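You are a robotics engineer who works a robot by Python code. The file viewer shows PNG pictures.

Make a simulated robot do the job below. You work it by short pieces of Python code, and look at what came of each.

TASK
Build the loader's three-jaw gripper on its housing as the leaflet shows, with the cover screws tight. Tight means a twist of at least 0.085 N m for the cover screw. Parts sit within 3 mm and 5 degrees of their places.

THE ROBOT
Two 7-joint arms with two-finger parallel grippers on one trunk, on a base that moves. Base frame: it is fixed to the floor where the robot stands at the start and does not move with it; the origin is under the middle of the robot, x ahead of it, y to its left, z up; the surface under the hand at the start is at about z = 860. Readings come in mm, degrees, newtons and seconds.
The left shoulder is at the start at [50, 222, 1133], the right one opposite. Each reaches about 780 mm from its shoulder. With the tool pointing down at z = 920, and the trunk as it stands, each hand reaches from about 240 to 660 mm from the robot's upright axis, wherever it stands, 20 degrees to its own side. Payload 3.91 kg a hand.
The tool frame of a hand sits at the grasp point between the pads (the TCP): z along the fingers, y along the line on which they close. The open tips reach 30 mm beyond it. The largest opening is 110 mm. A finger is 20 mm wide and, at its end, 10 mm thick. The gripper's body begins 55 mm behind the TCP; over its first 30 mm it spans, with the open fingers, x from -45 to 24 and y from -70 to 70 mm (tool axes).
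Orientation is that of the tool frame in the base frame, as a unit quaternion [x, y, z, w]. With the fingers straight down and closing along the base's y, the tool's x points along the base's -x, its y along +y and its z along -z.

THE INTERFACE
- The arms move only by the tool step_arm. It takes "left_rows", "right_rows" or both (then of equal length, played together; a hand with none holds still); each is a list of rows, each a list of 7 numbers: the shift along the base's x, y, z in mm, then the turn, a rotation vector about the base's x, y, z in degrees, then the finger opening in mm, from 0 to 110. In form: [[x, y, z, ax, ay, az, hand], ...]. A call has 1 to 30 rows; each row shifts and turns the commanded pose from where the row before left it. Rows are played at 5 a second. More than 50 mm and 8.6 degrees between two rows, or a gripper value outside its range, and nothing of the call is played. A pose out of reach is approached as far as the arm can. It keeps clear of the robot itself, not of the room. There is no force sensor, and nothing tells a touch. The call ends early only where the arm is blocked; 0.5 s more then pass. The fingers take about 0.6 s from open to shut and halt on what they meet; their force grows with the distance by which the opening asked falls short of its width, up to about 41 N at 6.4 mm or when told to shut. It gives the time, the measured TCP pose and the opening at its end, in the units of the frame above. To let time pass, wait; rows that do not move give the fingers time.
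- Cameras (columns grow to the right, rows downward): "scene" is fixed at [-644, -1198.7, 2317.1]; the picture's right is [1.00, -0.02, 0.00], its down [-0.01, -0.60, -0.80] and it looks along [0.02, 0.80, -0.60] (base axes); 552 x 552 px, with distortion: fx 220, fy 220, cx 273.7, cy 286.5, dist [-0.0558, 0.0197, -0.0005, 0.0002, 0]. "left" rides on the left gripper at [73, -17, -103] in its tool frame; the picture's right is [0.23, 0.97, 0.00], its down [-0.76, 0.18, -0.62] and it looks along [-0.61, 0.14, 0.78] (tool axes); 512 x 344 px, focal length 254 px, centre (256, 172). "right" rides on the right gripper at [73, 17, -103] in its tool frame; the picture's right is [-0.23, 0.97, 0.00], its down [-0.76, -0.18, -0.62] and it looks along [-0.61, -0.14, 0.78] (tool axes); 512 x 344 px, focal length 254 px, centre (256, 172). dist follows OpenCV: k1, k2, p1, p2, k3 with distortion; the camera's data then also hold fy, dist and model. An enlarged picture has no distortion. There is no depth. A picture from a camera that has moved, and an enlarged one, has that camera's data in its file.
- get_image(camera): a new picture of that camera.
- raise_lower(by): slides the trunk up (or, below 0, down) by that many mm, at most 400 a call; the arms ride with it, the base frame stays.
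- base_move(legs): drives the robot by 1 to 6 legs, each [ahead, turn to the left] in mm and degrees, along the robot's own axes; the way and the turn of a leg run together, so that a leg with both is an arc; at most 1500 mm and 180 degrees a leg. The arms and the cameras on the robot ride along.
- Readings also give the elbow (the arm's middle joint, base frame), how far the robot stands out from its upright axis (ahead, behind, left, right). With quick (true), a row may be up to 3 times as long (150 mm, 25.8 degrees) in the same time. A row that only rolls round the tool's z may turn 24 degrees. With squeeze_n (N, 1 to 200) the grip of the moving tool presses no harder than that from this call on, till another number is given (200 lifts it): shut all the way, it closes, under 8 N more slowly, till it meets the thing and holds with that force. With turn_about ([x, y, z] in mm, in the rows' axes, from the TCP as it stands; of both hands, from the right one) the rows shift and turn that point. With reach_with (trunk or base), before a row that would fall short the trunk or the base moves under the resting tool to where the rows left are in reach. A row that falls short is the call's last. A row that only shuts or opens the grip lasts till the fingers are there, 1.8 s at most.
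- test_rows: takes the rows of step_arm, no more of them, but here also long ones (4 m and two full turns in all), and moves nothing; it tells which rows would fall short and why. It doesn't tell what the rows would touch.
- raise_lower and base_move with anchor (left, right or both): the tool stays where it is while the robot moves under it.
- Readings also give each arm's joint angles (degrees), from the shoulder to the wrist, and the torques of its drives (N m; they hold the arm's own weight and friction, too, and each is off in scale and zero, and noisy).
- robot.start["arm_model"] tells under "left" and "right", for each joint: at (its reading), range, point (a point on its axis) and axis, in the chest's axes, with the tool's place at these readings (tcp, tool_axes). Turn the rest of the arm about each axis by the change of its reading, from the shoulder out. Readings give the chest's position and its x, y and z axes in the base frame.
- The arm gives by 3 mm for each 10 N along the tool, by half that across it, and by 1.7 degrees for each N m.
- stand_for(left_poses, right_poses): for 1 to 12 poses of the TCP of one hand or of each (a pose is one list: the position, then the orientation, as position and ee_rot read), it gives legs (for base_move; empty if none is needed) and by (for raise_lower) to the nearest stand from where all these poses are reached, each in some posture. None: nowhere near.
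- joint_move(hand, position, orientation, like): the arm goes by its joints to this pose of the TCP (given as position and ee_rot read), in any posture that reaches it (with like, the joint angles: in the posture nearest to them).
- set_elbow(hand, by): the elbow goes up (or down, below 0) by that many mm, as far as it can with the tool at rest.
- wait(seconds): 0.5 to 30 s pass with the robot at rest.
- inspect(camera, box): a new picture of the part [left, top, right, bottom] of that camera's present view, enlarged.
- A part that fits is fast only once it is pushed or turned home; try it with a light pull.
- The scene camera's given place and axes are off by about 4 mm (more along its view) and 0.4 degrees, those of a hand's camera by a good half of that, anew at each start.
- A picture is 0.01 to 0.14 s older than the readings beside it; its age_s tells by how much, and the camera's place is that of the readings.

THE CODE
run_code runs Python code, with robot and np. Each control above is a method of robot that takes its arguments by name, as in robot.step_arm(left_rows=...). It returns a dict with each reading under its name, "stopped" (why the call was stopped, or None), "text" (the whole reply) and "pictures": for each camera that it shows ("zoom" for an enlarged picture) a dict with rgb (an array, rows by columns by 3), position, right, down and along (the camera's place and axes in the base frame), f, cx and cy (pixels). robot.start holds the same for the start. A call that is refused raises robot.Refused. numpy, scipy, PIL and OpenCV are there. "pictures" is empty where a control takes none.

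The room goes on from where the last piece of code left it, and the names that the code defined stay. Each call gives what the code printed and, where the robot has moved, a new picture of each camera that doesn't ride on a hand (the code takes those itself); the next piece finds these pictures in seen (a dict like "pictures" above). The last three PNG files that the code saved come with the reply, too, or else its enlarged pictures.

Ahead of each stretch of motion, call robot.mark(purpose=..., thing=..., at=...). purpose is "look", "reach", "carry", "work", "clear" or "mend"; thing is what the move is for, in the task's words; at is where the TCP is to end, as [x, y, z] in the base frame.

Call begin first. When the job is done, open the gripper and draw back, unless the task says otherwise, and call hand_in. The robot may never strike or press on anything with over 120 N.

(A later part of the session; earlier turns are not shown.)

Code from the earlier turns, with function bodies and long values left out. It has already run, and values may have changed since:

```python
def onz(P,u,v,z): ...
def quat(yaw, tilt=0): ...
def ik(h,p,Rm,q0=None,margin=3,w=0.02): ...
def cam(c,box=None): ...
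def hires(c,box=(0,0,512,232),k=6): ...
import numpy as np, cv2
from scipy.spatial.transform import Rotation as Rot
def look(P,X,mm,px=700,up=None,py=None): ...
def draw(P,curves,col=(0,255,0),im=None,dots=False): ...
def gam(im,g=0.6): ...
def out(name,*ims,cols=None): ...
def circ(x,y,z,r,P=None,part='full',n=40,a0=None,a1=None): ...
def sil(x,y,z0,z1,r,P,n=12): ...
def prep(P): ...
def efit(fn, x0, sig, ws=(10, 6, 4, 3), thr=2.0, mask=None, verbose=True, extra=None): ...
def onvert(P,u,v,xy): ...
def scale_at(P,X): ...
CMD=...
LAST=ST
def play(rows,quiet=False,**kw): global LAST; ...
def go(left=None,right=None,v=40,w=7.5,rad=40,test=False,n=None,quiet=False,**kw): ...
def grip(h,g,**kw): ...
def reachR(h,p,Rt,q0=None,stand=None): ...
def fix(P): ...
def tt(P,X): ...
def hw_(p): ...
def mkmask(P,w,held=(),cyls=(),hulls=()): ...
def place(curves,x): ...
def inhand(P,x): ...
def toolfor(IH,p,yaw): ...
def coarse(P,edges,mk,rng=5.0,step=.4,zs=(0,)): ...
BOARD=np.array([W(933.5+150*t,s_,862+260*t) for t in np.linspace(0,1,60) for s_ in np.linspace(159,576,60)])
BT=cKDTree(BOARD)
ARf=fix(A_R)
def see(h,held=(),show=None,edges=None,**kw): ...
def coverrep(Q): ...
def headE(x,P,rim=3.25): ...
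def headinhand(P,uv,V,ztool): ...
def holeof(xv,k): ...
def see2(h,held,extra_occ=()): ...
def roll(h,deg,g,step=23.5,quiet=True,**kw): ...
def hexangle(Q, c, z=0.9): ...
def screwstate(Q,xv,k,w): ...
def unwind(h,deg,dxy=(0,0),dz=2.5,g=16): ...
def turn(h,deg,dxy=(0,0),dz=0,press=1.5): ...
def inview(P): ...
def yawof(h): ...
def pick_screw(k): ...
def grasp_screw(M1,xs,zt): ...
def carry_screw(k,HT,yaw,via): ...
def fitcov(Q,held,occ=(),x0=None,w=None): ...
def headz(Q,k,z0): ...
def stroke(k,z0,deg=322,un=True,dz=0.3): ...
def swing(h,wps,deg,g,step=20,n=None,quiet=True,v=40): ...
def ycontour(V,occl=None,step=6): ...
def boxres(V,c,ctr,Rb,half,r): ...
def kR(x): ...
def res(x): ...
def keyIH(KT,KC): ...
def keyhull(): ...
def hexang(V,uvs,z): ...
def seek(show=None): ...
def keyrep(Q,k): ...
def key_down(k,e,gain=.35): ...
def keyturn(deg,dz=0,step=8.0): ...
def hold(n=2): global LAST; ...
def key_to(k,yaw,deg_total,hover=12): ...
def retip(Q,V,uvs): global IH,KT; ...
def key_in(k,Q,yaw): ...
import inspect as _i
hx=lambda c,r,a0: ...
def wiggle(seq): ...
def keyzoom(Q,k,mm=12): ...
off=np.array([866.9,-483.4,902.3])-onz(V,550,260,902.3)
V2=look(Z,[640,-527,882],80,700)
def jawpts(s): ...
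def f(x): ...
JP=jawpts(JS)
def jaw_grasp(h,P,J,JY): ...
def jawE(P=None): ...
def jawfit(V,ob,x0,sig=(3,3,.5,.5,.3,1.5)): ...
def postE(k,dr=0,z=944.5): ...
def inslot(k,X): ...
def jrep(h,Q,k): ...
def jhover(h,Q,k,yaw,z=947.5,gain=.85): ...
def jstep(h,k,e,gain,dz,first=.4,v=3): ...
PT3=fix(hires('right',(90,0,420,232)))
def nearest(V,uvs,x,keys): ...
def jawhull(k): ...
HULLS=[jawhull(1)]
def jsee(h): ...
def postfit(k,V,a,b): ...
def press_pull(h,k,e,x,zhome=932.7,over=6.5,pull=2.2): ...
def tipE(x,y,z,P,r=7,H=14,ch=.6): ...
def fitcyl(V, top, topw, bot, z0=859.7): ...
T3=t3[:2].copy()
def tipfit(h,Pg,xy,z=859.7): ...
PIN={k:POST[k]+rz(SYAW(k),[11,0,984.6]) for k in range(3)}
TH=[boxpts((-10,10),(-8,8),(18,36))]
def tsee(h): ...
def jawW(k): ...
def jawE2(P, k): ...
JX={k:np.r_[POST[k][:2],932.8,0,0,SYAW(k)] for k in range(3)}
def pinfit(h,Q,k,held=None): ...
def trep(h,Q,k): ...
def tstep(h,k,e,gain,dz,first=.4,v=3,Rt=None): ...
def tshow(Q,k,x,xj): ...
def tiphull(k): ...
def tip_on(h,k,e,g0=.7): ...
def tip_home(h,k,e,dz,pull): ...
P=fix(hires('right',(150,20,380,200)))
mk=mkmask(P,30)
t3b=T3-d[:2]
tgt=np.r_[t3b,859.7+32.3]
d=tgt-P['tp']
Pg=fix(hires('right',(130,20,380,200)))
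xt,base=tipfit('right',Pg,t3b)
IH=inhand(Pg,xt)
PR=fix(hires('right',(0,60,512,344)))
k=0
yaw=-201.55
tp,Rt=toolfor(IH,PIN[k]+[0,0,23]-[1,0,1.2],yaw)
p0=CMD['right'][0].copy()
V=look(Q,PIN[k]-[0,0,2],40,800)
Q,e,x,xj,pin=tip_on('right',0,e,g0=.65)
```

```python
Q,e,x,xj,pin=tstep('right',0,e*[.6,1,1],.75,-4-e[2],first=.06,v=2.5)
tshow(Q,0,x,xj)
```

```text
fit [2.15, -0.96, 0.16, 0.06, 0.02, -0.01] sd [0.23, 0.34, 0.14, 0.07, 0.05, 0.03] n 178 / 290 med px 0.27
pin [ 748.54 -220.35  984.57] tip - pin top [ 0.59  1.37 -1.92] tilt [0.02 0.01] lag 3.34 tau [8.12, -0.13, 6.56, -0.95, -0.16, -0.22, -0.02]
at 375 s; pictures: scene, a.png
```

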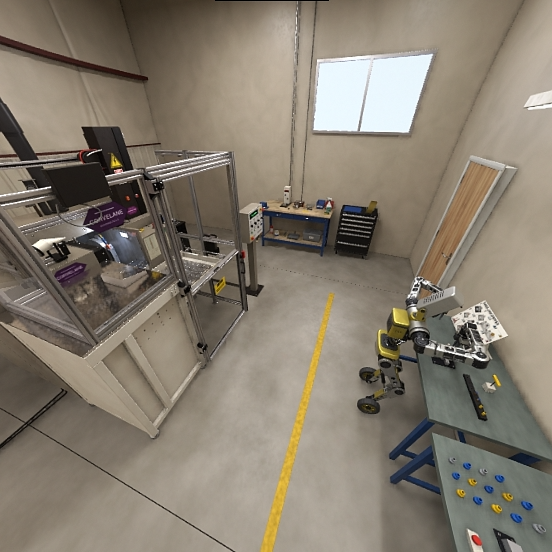

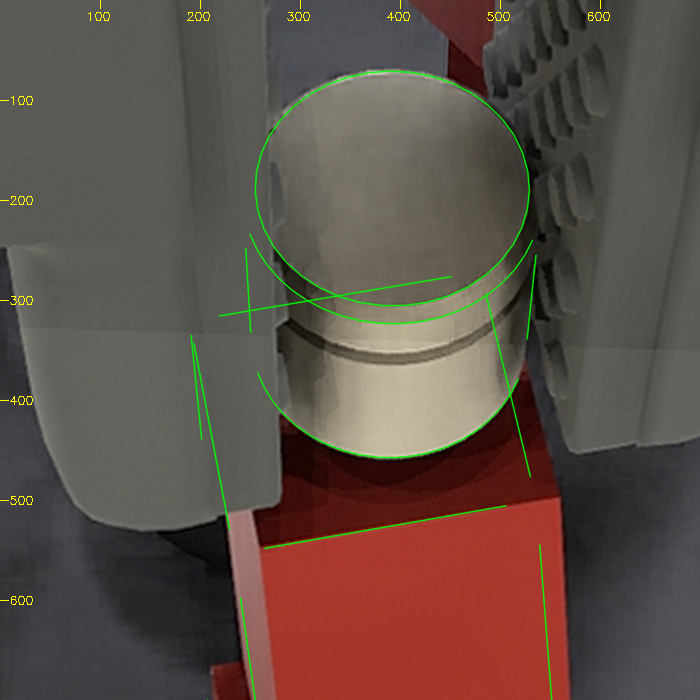

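```python
def pinfit(h,Q,k,held=None):
    mk=mkmask(Q,LAST[h+'_gripper_width'],held or TH,hulls=[]); prep(Q); E=jawE2(Q,k)
    d=coarse(Q,place(E,JX[k]),mk,rng=2.4,step=.2); x0=JX[k]-np.r_[d,0,0,0]
    x=efit(lambda x:[(Q,place(E,x))],x0,[1.5,1.5,.3,1.5,1.5,1.5],ws=(9,5,3),mask=mk,verbose=False)
    return x,place([JP['pin'][None]],x)[0][0]
e,x,xj,pin=trep('right',Q,0); print(xj.round(2),JX[0].round(2))
V=look(Q,PIN[0]-[0,0,20],64,900); out('a.png',draw(V,place(jawE2(Q,0),xj)+tipE(*x[:3],V,7,14.5),im=gam(V['rgb'],.8)))
```

```text
pin [ 749.07 -218.88  984.55] tip - pin top [ 0.06 -0.11 -1.9 ] tilt [0.02 0.01] lag 3.34 tau [8.12, -0.13, 6.56, -0.95, -0.16, -0.22, -0.02]
[ 759.07 -224.07  932.81   -1.24    0.24  158.25] [ 758.37 -224.29  932.81   -0.04   -0.02  158.53]
at 375 s; pictures: a.png
```

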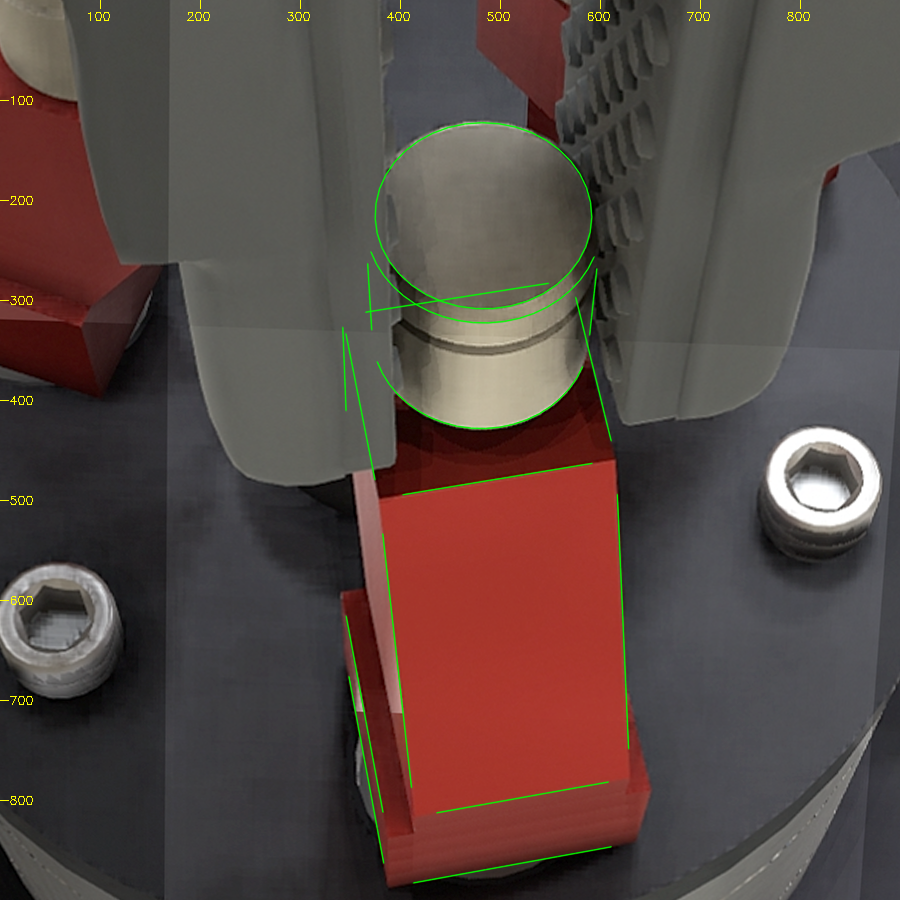

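```python
h='right';k=0
robot.mark(purpose='work',thing='white tip, press home',at=[float(v) for v in CMD[h][0]+[0,0,-6]])
Q,e,x,xj,pin=tstep(h,k,np.array([.9,1.3]),.55,-12.2,first=.15,v=3)
V=look(Q,PIN[k]-[0,0,4],36,700); im=draw(V,place(jawE2(Q,k),xj)+tipE(*pin[:2],pin[2]-9.8,V,7,14.5),im=gam(V['rgb'],.8))
lag=x[2]-CMD[h][0][2]+IH[0][2]
if e[2]<-9.2:
    robot.mark(purpose='work',thing='white tip, light pull',at=[float(v) for v in CMD[h][0]+[0,0,6]])
    Q,e,x,xj,pin=tstep(h,k,e,0,lag+.45+.2,first=.5,v=4)
V=look(Q,PIN[k]-[0,0,4],36,700); out('a.png',im,draw(V,place(jawE2(Q,k),xj)+tipE(*pin[:2],pin[2]-9.8,V,7,14.5),im=gam(V['rgb'],.8)),cols=2)
```

```text
fit [2.71, -0.54, 0.78, 0.0, -0.02, -0.04] sd [0.23, 0.32, 0.13, 0.07, 0.05, 0.03] n 177 / 290 med px 0.25
pin [ 748.82 -219.68  984.53] tip - pin top [ 0.04 -0.09 -9.31] tilt [ 0.1  -0.19] lag 8.1 tau [5.39, -0.66, 1.61, 0.13, -0.24, -0.49, 0.03]
fit [1.75, -0.1, 1.67, -0.0, -0.01, -0.04] sd [0.22, 0.32, 0.14, 0.07, 0.05, 0.03] n 177 / 290 med px 0.24
pin [ 749.65 -220.5   984.77] tip - pin top [-0.01 -0.08 -8.95] tilt [0.09 0.21] lag -0.04 tau [9.69, -0.11, 9.13, -1.2, -0.09, 0.09, -0.05]
at 377 s; pictures: scene, a.png
```

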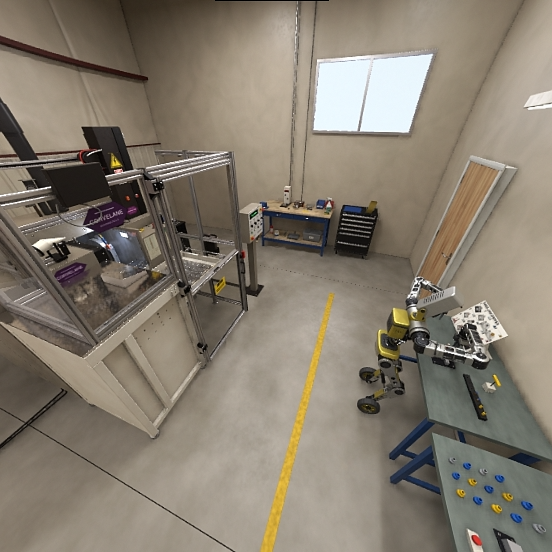

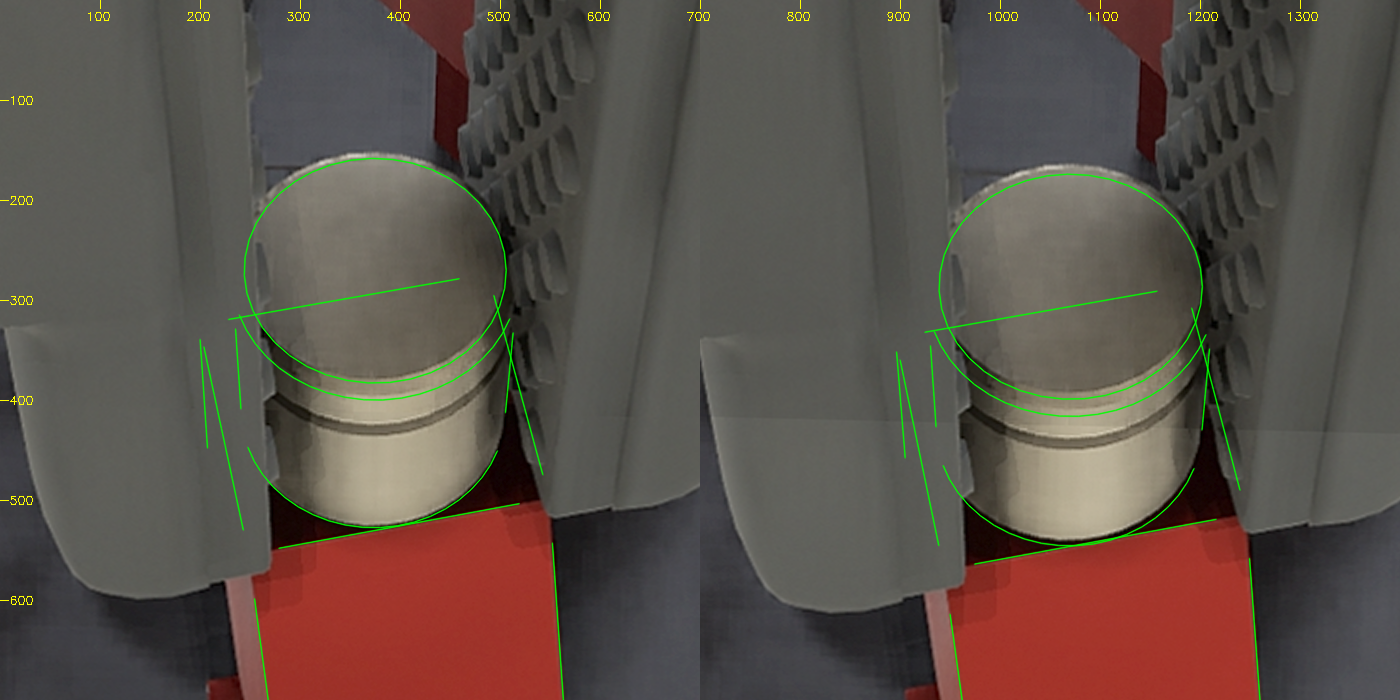

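```python
Vs=[look(PR,X,56,450) for X in ([731,-527,893],[715,-569,893],[697,-611,900],[681,-653,900])]
Vt=[look(ARf,X,56,450) for X in ([731,-527,893],[715,-569,893],[697,-611,900],[681,-653,900])]
out('a.png',*[gam(v['rgb'],.7) for v in Vs+Vt],cols=4)
```

```text
at 377 s; pictures: a.png
```

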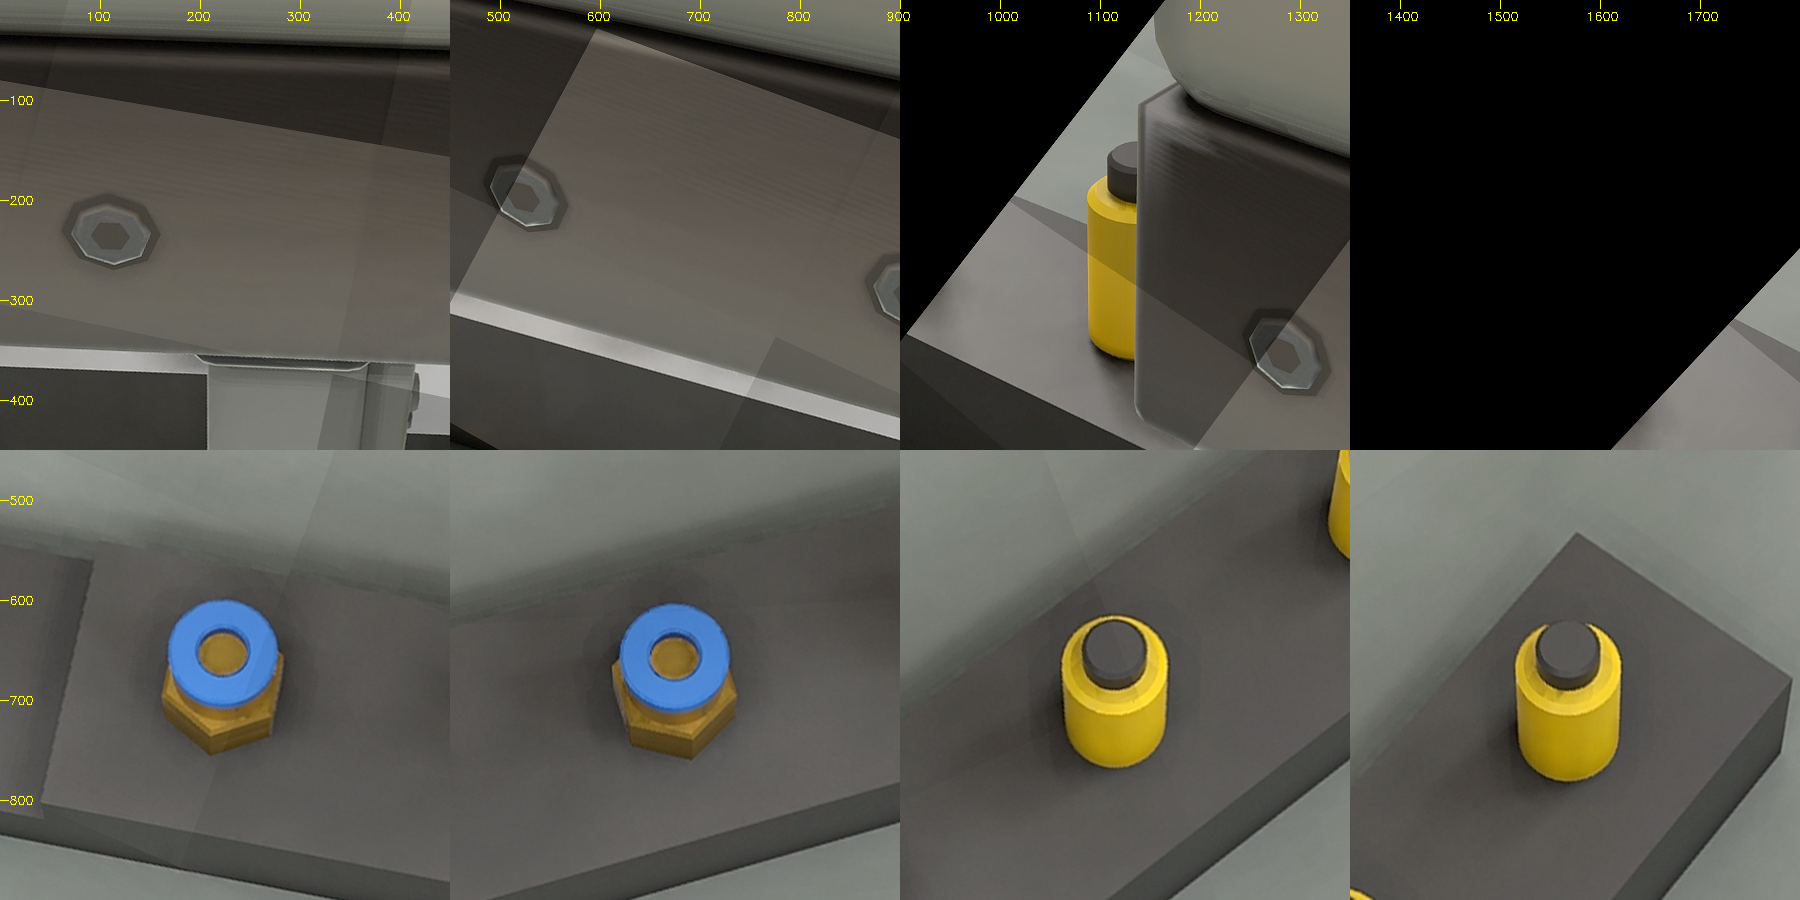

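```python
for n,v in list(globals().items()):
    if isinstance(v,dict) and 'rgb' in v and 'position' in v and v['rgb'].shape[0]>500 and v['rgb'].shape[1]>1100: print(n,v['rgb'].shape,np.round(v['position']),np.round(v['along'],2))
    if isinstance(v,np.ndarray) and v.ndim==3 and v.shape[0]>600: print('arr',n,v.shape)
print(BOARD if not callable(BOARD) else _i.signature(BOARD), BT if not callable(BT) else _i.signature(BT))
import os; print([f for f in os.listdir('.') if f.endswith('.png')])
out('a.png',V2['rgb'][::4,::4])
```

```text
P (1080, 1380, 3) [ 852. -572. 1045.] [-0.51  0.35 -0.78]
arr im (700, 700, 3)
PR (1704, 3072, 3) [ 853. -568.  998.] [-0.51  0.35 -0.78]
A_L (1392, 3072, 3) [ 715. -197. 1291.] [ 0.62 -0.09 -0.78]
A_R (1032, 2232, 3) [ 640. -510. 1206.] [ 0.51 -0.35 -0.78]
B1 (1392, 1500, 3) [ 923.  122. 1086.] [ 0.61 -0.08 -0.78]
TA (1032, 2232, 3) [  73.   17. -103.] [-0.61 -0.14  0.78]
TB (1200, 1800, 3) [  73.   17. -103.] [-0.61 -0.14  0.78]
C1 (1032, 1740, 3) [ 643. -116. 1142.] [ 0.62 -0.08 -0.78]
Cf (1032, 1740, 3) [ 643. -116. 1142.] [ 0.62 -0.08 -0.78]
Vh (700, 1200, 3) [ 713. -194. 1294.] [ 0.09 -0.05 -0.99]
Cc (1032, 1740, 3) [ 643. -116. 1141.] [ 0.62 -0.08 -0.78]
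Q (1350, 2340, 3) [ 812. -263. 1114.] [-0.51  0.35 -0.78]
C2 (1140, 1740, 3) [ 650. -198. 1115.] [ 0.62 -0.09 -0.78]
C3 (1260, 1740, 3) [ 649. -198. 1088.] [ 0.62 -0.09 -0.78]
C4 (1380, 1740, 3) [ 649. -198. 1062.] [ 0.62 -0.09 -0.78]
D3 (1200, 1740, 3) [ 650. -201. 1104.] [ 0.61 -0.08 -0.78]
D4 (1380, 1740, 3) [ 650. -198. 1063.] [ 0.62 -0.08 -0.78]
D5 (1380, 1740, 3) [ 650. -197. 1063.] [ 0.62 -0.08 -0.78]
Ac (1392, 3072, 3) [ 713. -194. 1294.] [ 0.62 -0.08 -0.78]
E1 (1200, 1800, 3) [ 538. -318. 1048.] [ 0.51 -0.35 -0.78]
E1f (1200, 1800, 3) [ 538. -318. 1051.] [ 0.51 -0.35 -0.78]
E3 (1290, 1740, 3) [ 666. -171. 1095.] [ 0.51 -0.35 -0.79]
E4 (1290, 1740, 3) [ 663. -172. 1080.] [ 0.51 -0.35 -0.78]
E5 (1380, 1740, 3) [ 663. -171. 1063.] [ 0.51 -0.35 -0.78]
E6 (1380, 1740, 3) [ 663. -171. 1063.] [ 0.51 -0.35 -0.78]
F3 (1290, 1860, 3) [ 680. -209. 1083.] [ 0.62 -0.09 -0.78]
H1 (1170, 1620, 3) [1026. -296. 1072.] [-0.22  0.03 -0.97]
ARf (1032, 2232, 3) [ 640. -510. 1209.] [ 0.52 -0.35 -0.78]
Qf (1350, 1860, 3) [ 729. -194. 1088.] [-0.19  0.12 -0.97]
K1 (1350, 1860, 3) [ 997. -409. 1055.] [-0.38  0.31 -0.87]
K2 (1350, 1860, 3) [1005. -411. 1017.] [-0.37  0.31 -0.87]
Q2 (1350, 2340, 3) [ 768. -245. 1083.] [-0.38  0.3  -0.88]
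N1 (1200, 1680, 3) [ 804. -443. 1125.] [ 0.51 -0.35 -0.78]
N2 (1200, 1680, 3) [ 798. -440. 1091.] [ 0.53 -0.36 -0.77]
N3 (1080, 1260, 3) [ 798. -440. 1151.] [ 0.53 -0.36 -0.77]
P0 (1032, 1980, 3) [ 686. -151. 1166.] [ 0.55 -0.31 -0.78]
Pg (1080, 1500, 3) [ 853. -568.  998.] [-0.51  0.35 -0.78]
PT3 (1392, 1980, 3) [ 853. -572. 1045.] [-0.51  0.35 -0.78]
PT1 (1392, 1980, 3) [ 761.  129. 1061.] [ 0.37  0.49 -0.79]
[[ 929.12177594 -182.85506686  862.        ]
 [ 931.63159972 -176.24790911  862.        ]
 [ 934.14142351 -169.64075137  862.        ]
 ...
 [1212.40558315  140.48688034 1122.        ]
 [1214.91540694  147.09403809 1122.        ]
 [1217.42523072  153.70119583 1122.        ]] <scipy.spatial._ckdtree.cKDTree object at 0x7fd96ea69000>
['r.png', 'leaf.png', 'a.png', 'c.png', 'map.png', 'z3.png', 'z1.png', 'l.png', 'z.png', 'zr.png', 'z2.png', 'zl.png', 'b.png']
at 377 s; pictures: a.png
```

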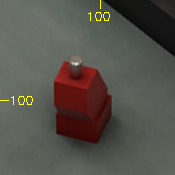

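```python
from PIL import Image
L=np.array(Image.open('leaf.png').convert('RGB')); print(L.shape)
s=1500/max(L.shape[:2]); Image.fromarray(cv2.resize(L,None,fx=s,fy=s,interpolation=cv2.INTER_AREA)).save('a.png')
```

```text
(1150, 1400, 3)
at 377 s; pictures: a.png
```

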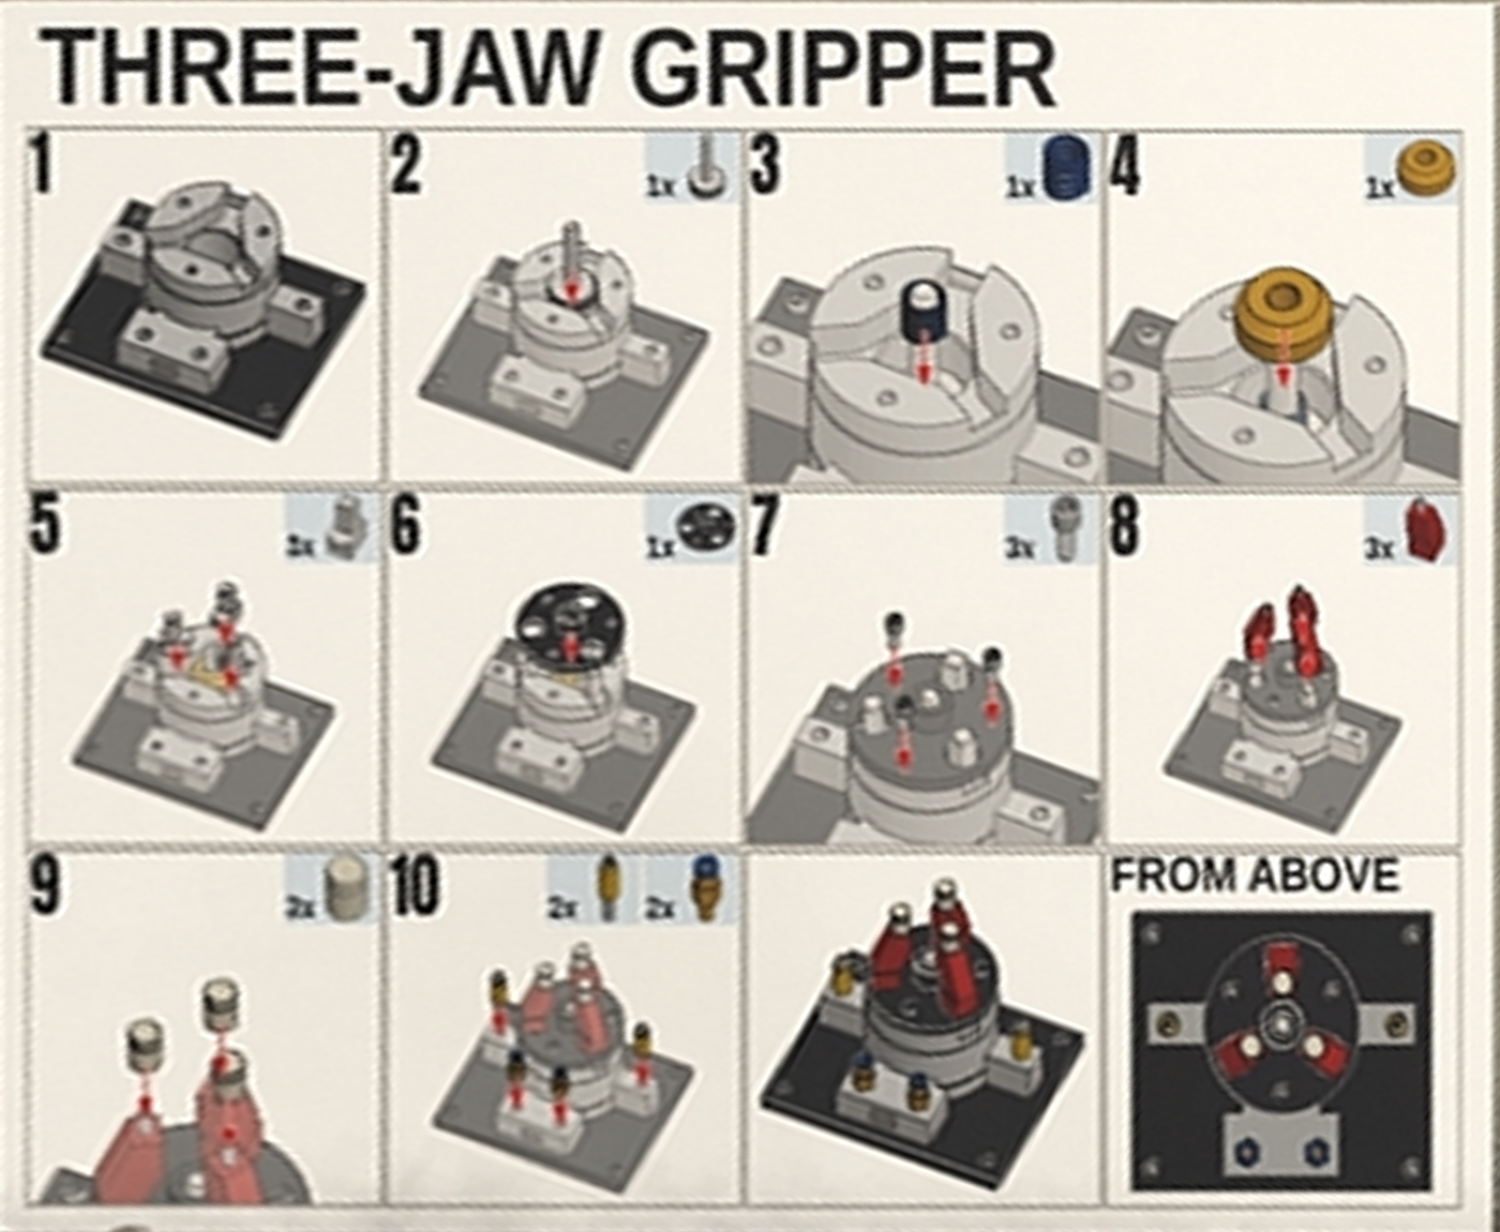

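```python
f_=1400/1500
c=lambda x0,y0,x1,y1,k:cv2.resize(L[int(y0*f_):int(y1*f_),int(x0*f_):int(x1*f_)],None,fx=k,fy=k,interpolation=cv2.INTER_CUBIC)
a=c(1200,1090,1360,1200,5); b=c(560,850,750,930,4); d=c(820,1030,960,1140,5)
H=max(a.shape[0],b.shape[0],d.shape[0]); pad=lambda im:np.pad(im,((0,H-im.shape[0]),(0,0),(0,0)))
Image.fromarray(np.hstack([pad(gam(a,.7)),pad(b),pad(gam(d,.7))])).save('a.png')
```

```text
at 377 s; pictures: none, as the robot has not moved
```

View a.png

```text
The path a.png is not an absolute path, it should start with `/`. Maybe you meant /a.png?
```

```python
print(os.getcwd())
im=np.hstack([pad(gam(a,.7)),pad(b),pad(gam(d,.7))]); print(im.shape)
Image.fromarray(cv2.resize(im,None,fx=.75,fy=.75,interpolation=cv2.INTER_AREA)).save('c.png')
```

```text
/workdir/runs/start0
(515, 2112, 3)
at 377 s; pictures: c.png
```

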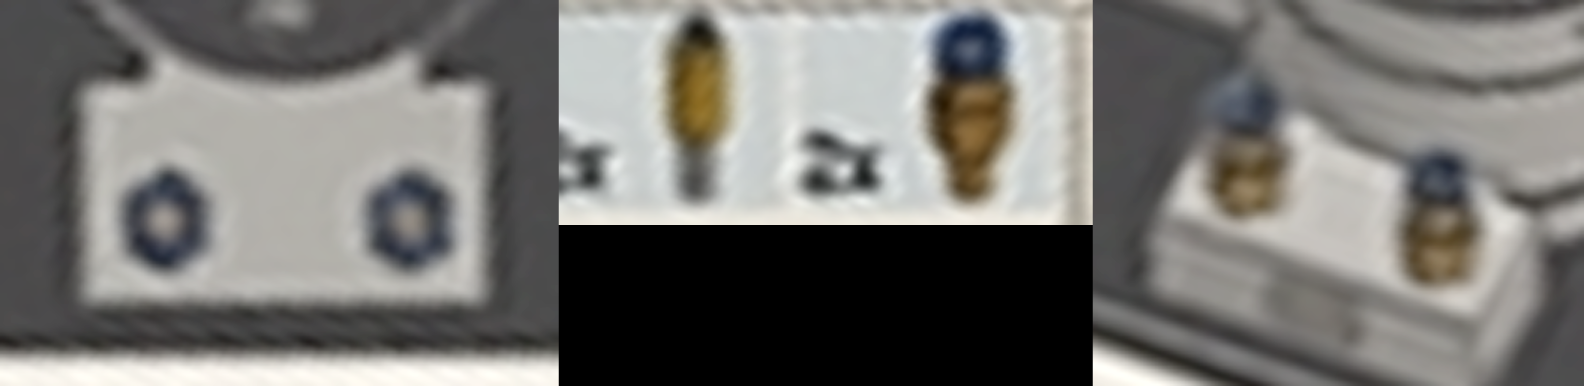

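```python
def szoom(X,mm,px=600):
    X=np.array(X,float)-off; S=cam('scene'); 
    rel=X-S['position']; xn=rel@S['right']/(rel@S['along']); yn=rel@S['down']/(rel@S['along']); r2=xn*xn+yn*yn; kk=1-.0558*r2+.0197*r2*r2
    u,v=273.7+220*xn*kk,286.5+220*yn*kk; w=max(7,mm*.11)
    Z=cam('scene',[u-w,v-w,u+w,v+w]); V=look(Z,X,mm,px); V['position']=V['position']+off; return V
Sa=szoom([722,-548,890],70,800); Sb=szoom([680,-655,885],80,800)
out('a.png',gam(Sa['rgb'],.7),gam(Sb['rgb'],.6),cols=2)
```

```text
at 377 s; pictures: a.png
```

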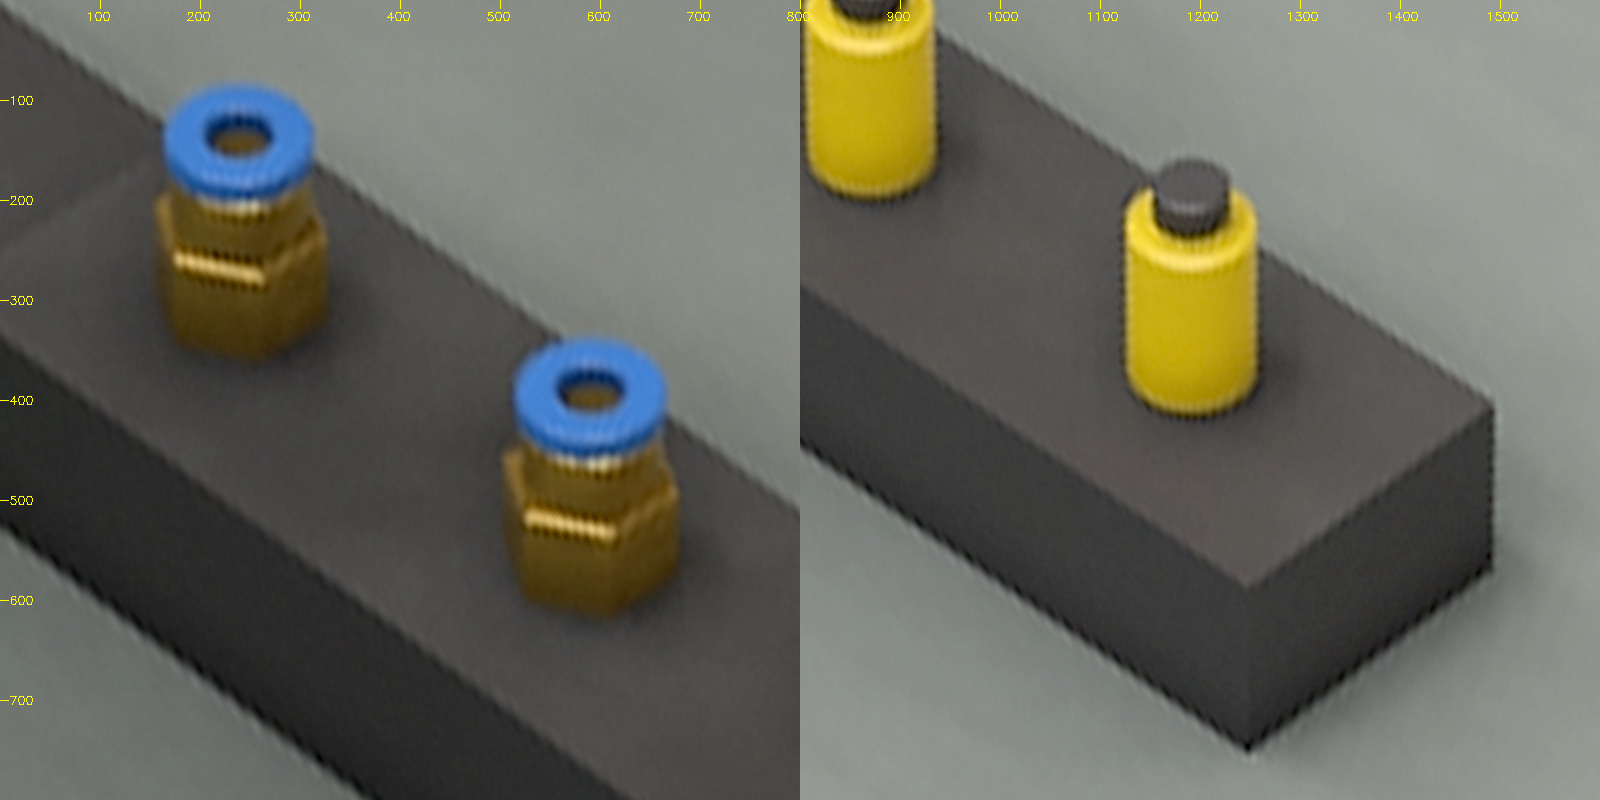

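```python
for b_,t_ in [((449,752),(449,588)),((693,570),(695,407))]:
    B=onz(Sb,*b_,859.7); T=onvert(Sb,*t_,B); print(B.round(1),T.round(2))
ZR=881.7
def vcyl(V,bot,w,tops,z0):
    # lowest pixel of the foot (u,v), width px, list of (name,v of an on-axis point)
    r=w/2*scale_at(V,onz(V,*bot,z0)); B=onz(V,*bot,z0); d=B[:2]-V['position'][:2]; c=B[:2]+r*d/np.linalg.norm(d)
    print('centre',c.round(1),'r',round(r,2),{n:round(onvert(V,bot[0],v,c)[2]-z0,1) for n,v in tops.items()}); return c
cs2=vcyl(Sb,(391,416),133,dict(shoulder=226,cap=185),ZR)
cs1=vcyl(Sb,(71,198),133,dict(shoulder=10),ZR)
for c_,top,w,pts in [('f1',(239,133),150,dict(a=(178,345),b=(256,360),c=(327,312),at=(176,268),bt=(262,283),ct=(328,240))),('f2',(590,388),152,dict(a=(526,602),b=(606,618),c=(679,568),at=(525,525),bt=(612,541),ct=(680,496)))]:
    A,B,C=[onz(Sa,*pts[k],ZR) for k in 'abc']; c=A+C-B; print(c_,c.round(1),np.linalg.norm(A-B).round(2),np.linalg.norm(C-B).round(2),'hex',hexang(Sa,[pts[k] for k in 'abc'],ZR).round(1),'hex h',(onvert(Sa,*pts['bt'],B)[2]-ZR).round(1),'top',(onvert(Sa,*top,c)[2]-ZR).round(1),'collar d',round(w*scale_at(Sa,c),2))
Vf=[look(ARf,X,30,600) for X in ([731,-527,893],[715,-569,893])]
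out('a.png',*[gam(v['rgb'],.6) for v in Vf],cols=2)
```

```text
[ 659.2 -668.8  859.7] [ 659.19 -668.81  883.23]
[ 692.1 -682.   859.7] [ 692.07 -681.97  883.08]
centre [ 686.8 -651.2] r 6.66 {'shoulder': np.float64(20.2), 'cap': np.float64(25.9)}
centre [ 703.1 -609.3] r 6.73 {'shoulder': np.float64(20.0)}
f1 [ 736.  -526.5  881.7] 7.15 8.78 hex 40.0 hex h 9.3 top 19.8 collar d 13.26
f2 [ 720.  -568.3  881.7] 7.25 8.98 hex 39.7 hex h 9.3 top 19.8 collar d 13.29
at 377 s; pictures: a.png
```

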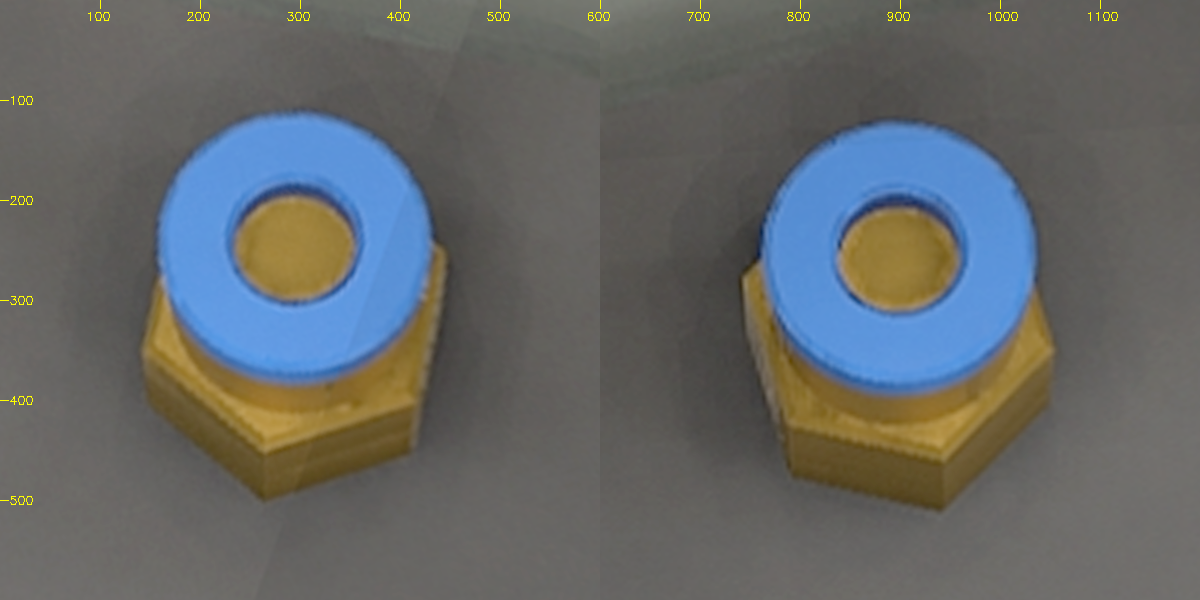

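```python
ZR=883.0; FP=[]
for V_,pts in zip(Vf,[[(147,400),(265,501),(411,451)],[(190,473),(343,511),(451,405)]]):
    A,B,C=[onz(V_,*p,ZR) for p in pts]; c=A+C-B; FP.append(c[:2]); print(c.round(2),np.linalg.norm(A-B).round(2),np.linalg.norm(C-B).round(2),hexang(V_,pts,ZR).round(1))
SP=[vcyl(Vt[2],(215,319),100,dict(cap=199),ZR),vcyl(Vt[3],(218,332),99,dict(cap=200),ZR)]
SHOLE={'R':hw_([0,-72,33]),'L':hw_([0,72,33])}; FHOLE={'R':hw_([-70,-22,29.1]),'L':hw_([-70,22,29.1])}
print(SHOLE,FHOLE)
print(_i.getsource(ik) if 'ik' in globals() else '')
for nm,p,yaw in [('sR',SHOLE['R']+[0,0,38],-291.55),('sR',SHOLE['R']+[0,0,38],-280),('s2',np.r_[SP[1],921],-291.55),('s1',np.r_[SP[0],921],-111.55),('sL',SHOLE['L']+[0,0,38],-111.55),('f',np.r_[FP[0],916],-81.55),('fR',FHOLE['R']+[0,0,33],-21.55),('fL',FHOLE['L']+[0,0,33],-21.55)]:
    print(nm,yaw,reachR('right',p,quat(yaw,10),LAST['right_joint angles']))
out('a.png',V2['rgb'][::4,::4])
```

```text
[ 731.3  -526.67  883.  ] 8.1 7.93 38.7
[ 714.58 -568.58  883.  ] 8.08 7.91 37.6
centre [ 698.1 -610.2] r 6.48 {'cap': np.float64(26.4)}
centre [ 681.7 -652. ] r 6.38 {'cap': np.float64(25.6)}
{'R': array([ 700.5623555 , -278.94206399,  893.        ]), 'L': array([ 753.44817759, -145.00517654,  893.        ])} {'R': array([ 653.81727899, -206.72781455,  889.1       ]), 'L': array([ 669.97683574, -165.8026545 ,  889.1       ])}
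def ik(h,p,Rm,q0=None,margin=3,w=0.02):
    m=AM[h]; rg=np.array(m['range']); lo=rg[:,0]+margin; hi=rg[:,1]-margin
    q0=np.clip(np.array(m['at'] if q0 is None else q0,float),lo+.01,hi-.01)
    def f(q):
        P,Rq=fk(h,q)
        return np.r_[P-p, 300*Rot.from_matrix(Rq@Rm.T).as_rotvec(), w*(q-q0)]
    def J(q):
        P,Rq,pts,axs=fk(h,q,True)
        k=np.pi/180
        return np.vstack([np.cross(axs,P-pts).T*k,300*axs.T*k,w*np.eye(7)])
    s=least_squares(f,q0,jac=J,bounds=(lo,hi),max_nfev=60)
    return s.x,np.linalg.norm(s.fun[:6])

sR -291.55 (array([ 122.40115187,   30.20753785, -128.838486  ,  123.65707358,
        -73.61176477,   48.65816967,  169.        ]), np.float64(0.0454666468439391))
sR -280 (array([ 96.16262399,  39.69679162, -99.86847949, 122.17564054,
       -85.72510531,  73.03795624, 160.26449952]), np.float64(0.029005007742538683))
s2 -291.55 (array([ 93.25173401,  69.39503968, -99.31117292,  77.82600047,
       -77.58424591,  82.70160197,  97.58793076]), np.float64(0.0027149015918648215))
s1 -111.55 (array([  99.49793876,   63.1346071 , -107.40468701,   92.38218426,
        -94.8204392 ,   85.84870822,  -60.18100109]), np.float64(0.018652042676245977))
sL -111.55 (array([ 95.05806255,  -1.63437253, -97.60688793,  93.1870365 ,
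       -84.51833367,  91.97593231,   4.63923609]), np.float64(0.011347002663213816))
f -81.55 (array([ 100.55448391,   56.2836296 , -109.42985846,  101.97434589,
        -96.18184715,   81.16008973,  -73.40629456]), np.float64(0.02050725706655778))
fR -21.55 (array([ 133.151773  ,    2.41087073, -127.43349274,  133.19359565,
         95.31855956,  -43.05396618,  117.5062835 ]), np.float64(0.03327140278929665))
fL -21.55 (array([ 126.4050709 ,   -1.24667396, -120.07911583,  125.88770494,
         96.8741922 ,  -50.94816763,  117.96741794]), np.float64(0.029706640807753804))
at 377 s; pictures: a.png
```

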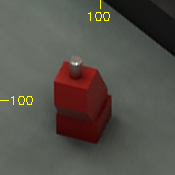

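```python
robot.mark(purpose='clear',thing='white tip',at=[749,-220,1042])
play({'right':[[0,0,-1.2,0,0,0,8],[0,0,0,0,0,0,24]]},quiet=True)
HULLS.append(tiphull(0))
def pose_on(base,yaw,zc,tilt=8):
    Rt=quat(yaw,tilt); return np.array(base,float)+[0,0,zc]-23*Rt.apply([0,0,1]),Rt
p0=CMD['right'][0].copy(); tgt,Rt=pose_on(np.r_[SP[1],ZR],-280,12); print(tgt,Rt.apply([0,0,1]))
robot.mark(purpose='reach',thing='yellow sensor',at=[float(v) for v in tgt])
hov=tgt+[0,1.5,36]
go(right=[(p0+[0,0,10],None,24),(p0+[0,0,36],None,24),(np.r_[722,-420,1030],quat(-240,4),28),(hov+[3,18,26],quat(-278,8),30),(hov,Rt,30)],v=42,w=16,rad=16,quick=True)
P=fix(hires('right',(130,20,380,200)))
def senE(x,y,z,P):
    return [circ(x,y,z,6.5,P,'near'),circ(x,y,z+19.5,6.5,P,'near'),circ(x,y,z+26,3.3)]+list(sil(x,y,z+1,z+18,6.5,P))
V=look(P,np.r_[SP[1],895],44,800)
out('a.png',V['rgb'],draw(V,senE(*SP[1],ZR,V)),cols=2)
```

```text
[ 681.14173735 -655.1738591   917.77616558] [ 0.02416716  0.13705875 -0.99026807]
right pos [680.4, -656.4, 954.0] err [-0.7, -2.7, 0.2] rot err [-0.18, 0.06, 0.08] grip 30.0 
   q [97.9, 67.9, -99.4, 76.6, -78.9, 89.1, 87.1] tau [8.11, -0.28, 7.54, -0.31, 0.03, 0.01, 0.02] elbow [402.6, -598.7, 1147.2]
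t 381.0 chest [410.6, -77.6, 1134.5] stopped None
at 381 s; pictures: scene, a.png
```

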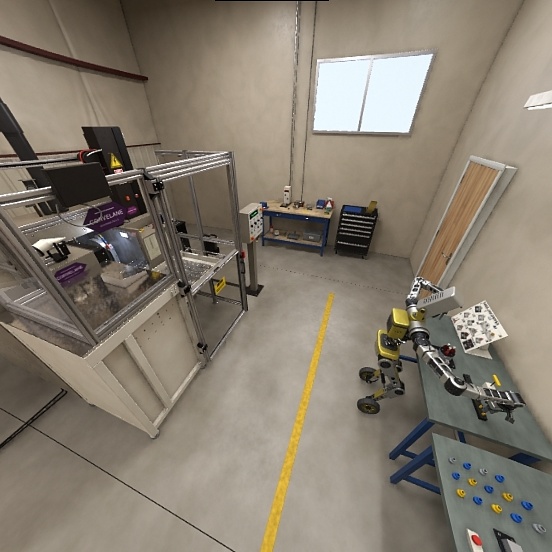

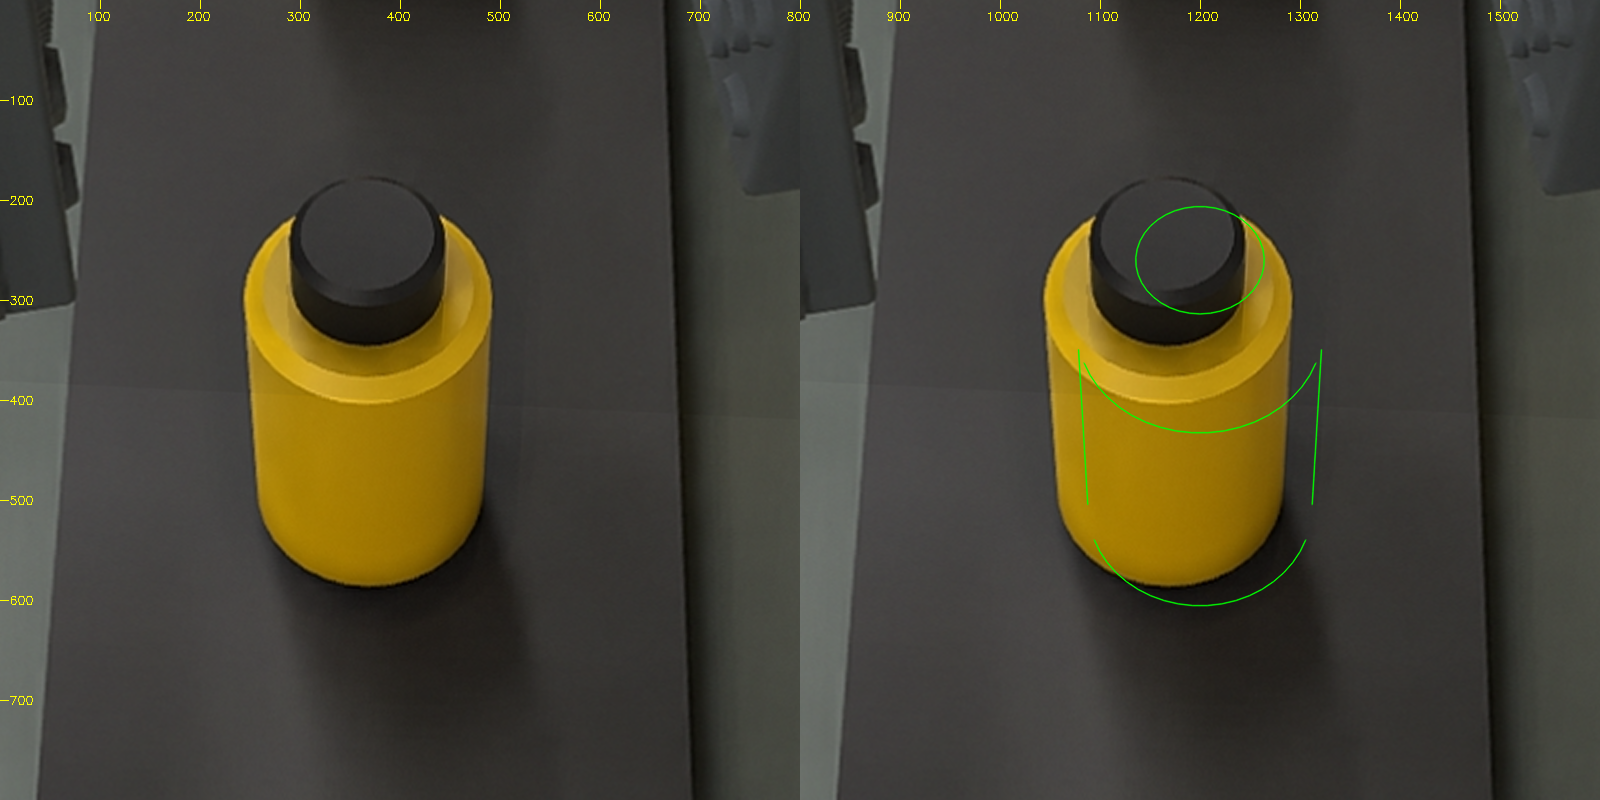

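```python
def senE(x,y,z,P,s=None):
    r,h1,h2,rc=s if s is not None else SS
    return [circ(x,y,z,r,P,'near'),circ(x,y,z+h1,r,P,'near'),circ(x,y,z+h1+1,r-1,P,'near'),circ(x,y,z+h2,rc,P,'near')]+list(sil(x,y,z+1,z+h1-1,r,P))
c=vcyl(V,(370,587),226,dict(cap=234,ring=299),ZR); prep(P); mk=mkmask(P,30)
xs=efit(lambda x:[(P,senE(x[0],x[1],ZR,P,x[2:]))],np.r_[c,6.5,20.2,26.6,3.3],[1,1,.3,1,1,.3],ws=(8,5,3),mask=mk); SS=xs[2:].copy(); SP[1]=xs[:2].copy()
im0=draw(V,senE(*SP[1],ZR,V))
def rack_grasp(P,base,yaw,zc,g=24,dzb=-1.0):
    tgt,Rt=pose_on(base,yaw,zc); d=tgt-P['tp']+[0,0,dzb]; p0=CMD['right'][0].copy(); Rc=Rt*Rot.from_matrix(P['tR']).inv()*CMD['right'][1]
    go(right=[(p0+d*[.85,.85,.4],Rc,g+3),(p0+d*[.85,.85,1],Rc,g)],v=14,rad=8,quiet=True)
    return fix(hires('right',(130,20,380,200)))
P1=rack_grasp(P,np.r_[SP[1],ZR],-280,12)
def senfit(P,xy,w,z=ZR,sig=(1,1,.5,.3,.3),ax=(0,0)):
    mk=mkmask(P,w); prep(P); E=senE(xy[0],xy[1],z,P); base=[c-[xy[0],xy[1],z] for c in E]
    d=coarse(P,E,lambda Q,UV,X:np.ones(len(X),bool),rng=3,step=.2)
    x=efit(lambda x:[(P,place(base,np.r_[x,0]))],np.r_[xy[0]-d[0],xy[1]-d[1],z,ax],sig,ws=(6,4,3),mask=mk)
    return np.r_[x,0],base
xt,base=senfit(P1,SP[1],24); print('in tool',tt(P1,xt[:3]+[0,0,12]).round(2))
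V=look(P1,np.r_[SP[1],895],44,800)
out('a.png',im0,draw(V,place(base,xt)),cols=2)
```

```text
centre [ 680.4 -650.3] r 6.47 {'cap': np.float64(26.6), 'ring': np.float64(20.4)}
fit [680.58, -650.17, 6.57, 20.38, 26.34, 3.4] sd [0.03, 0.07, 0.04, 0.11, 0.29, 0.13] n 102 / 104 med px 0.13
fit [682.8, -650.43, 882.98, -0.06, -0.04] sd [0.09, 0.22, 0.34, 0.17, 0.13] n 103 / 104 med px 0.26
in tool [-0.61  0.42 22.2 ]
at 382 s; pictures: scene, a.png
```

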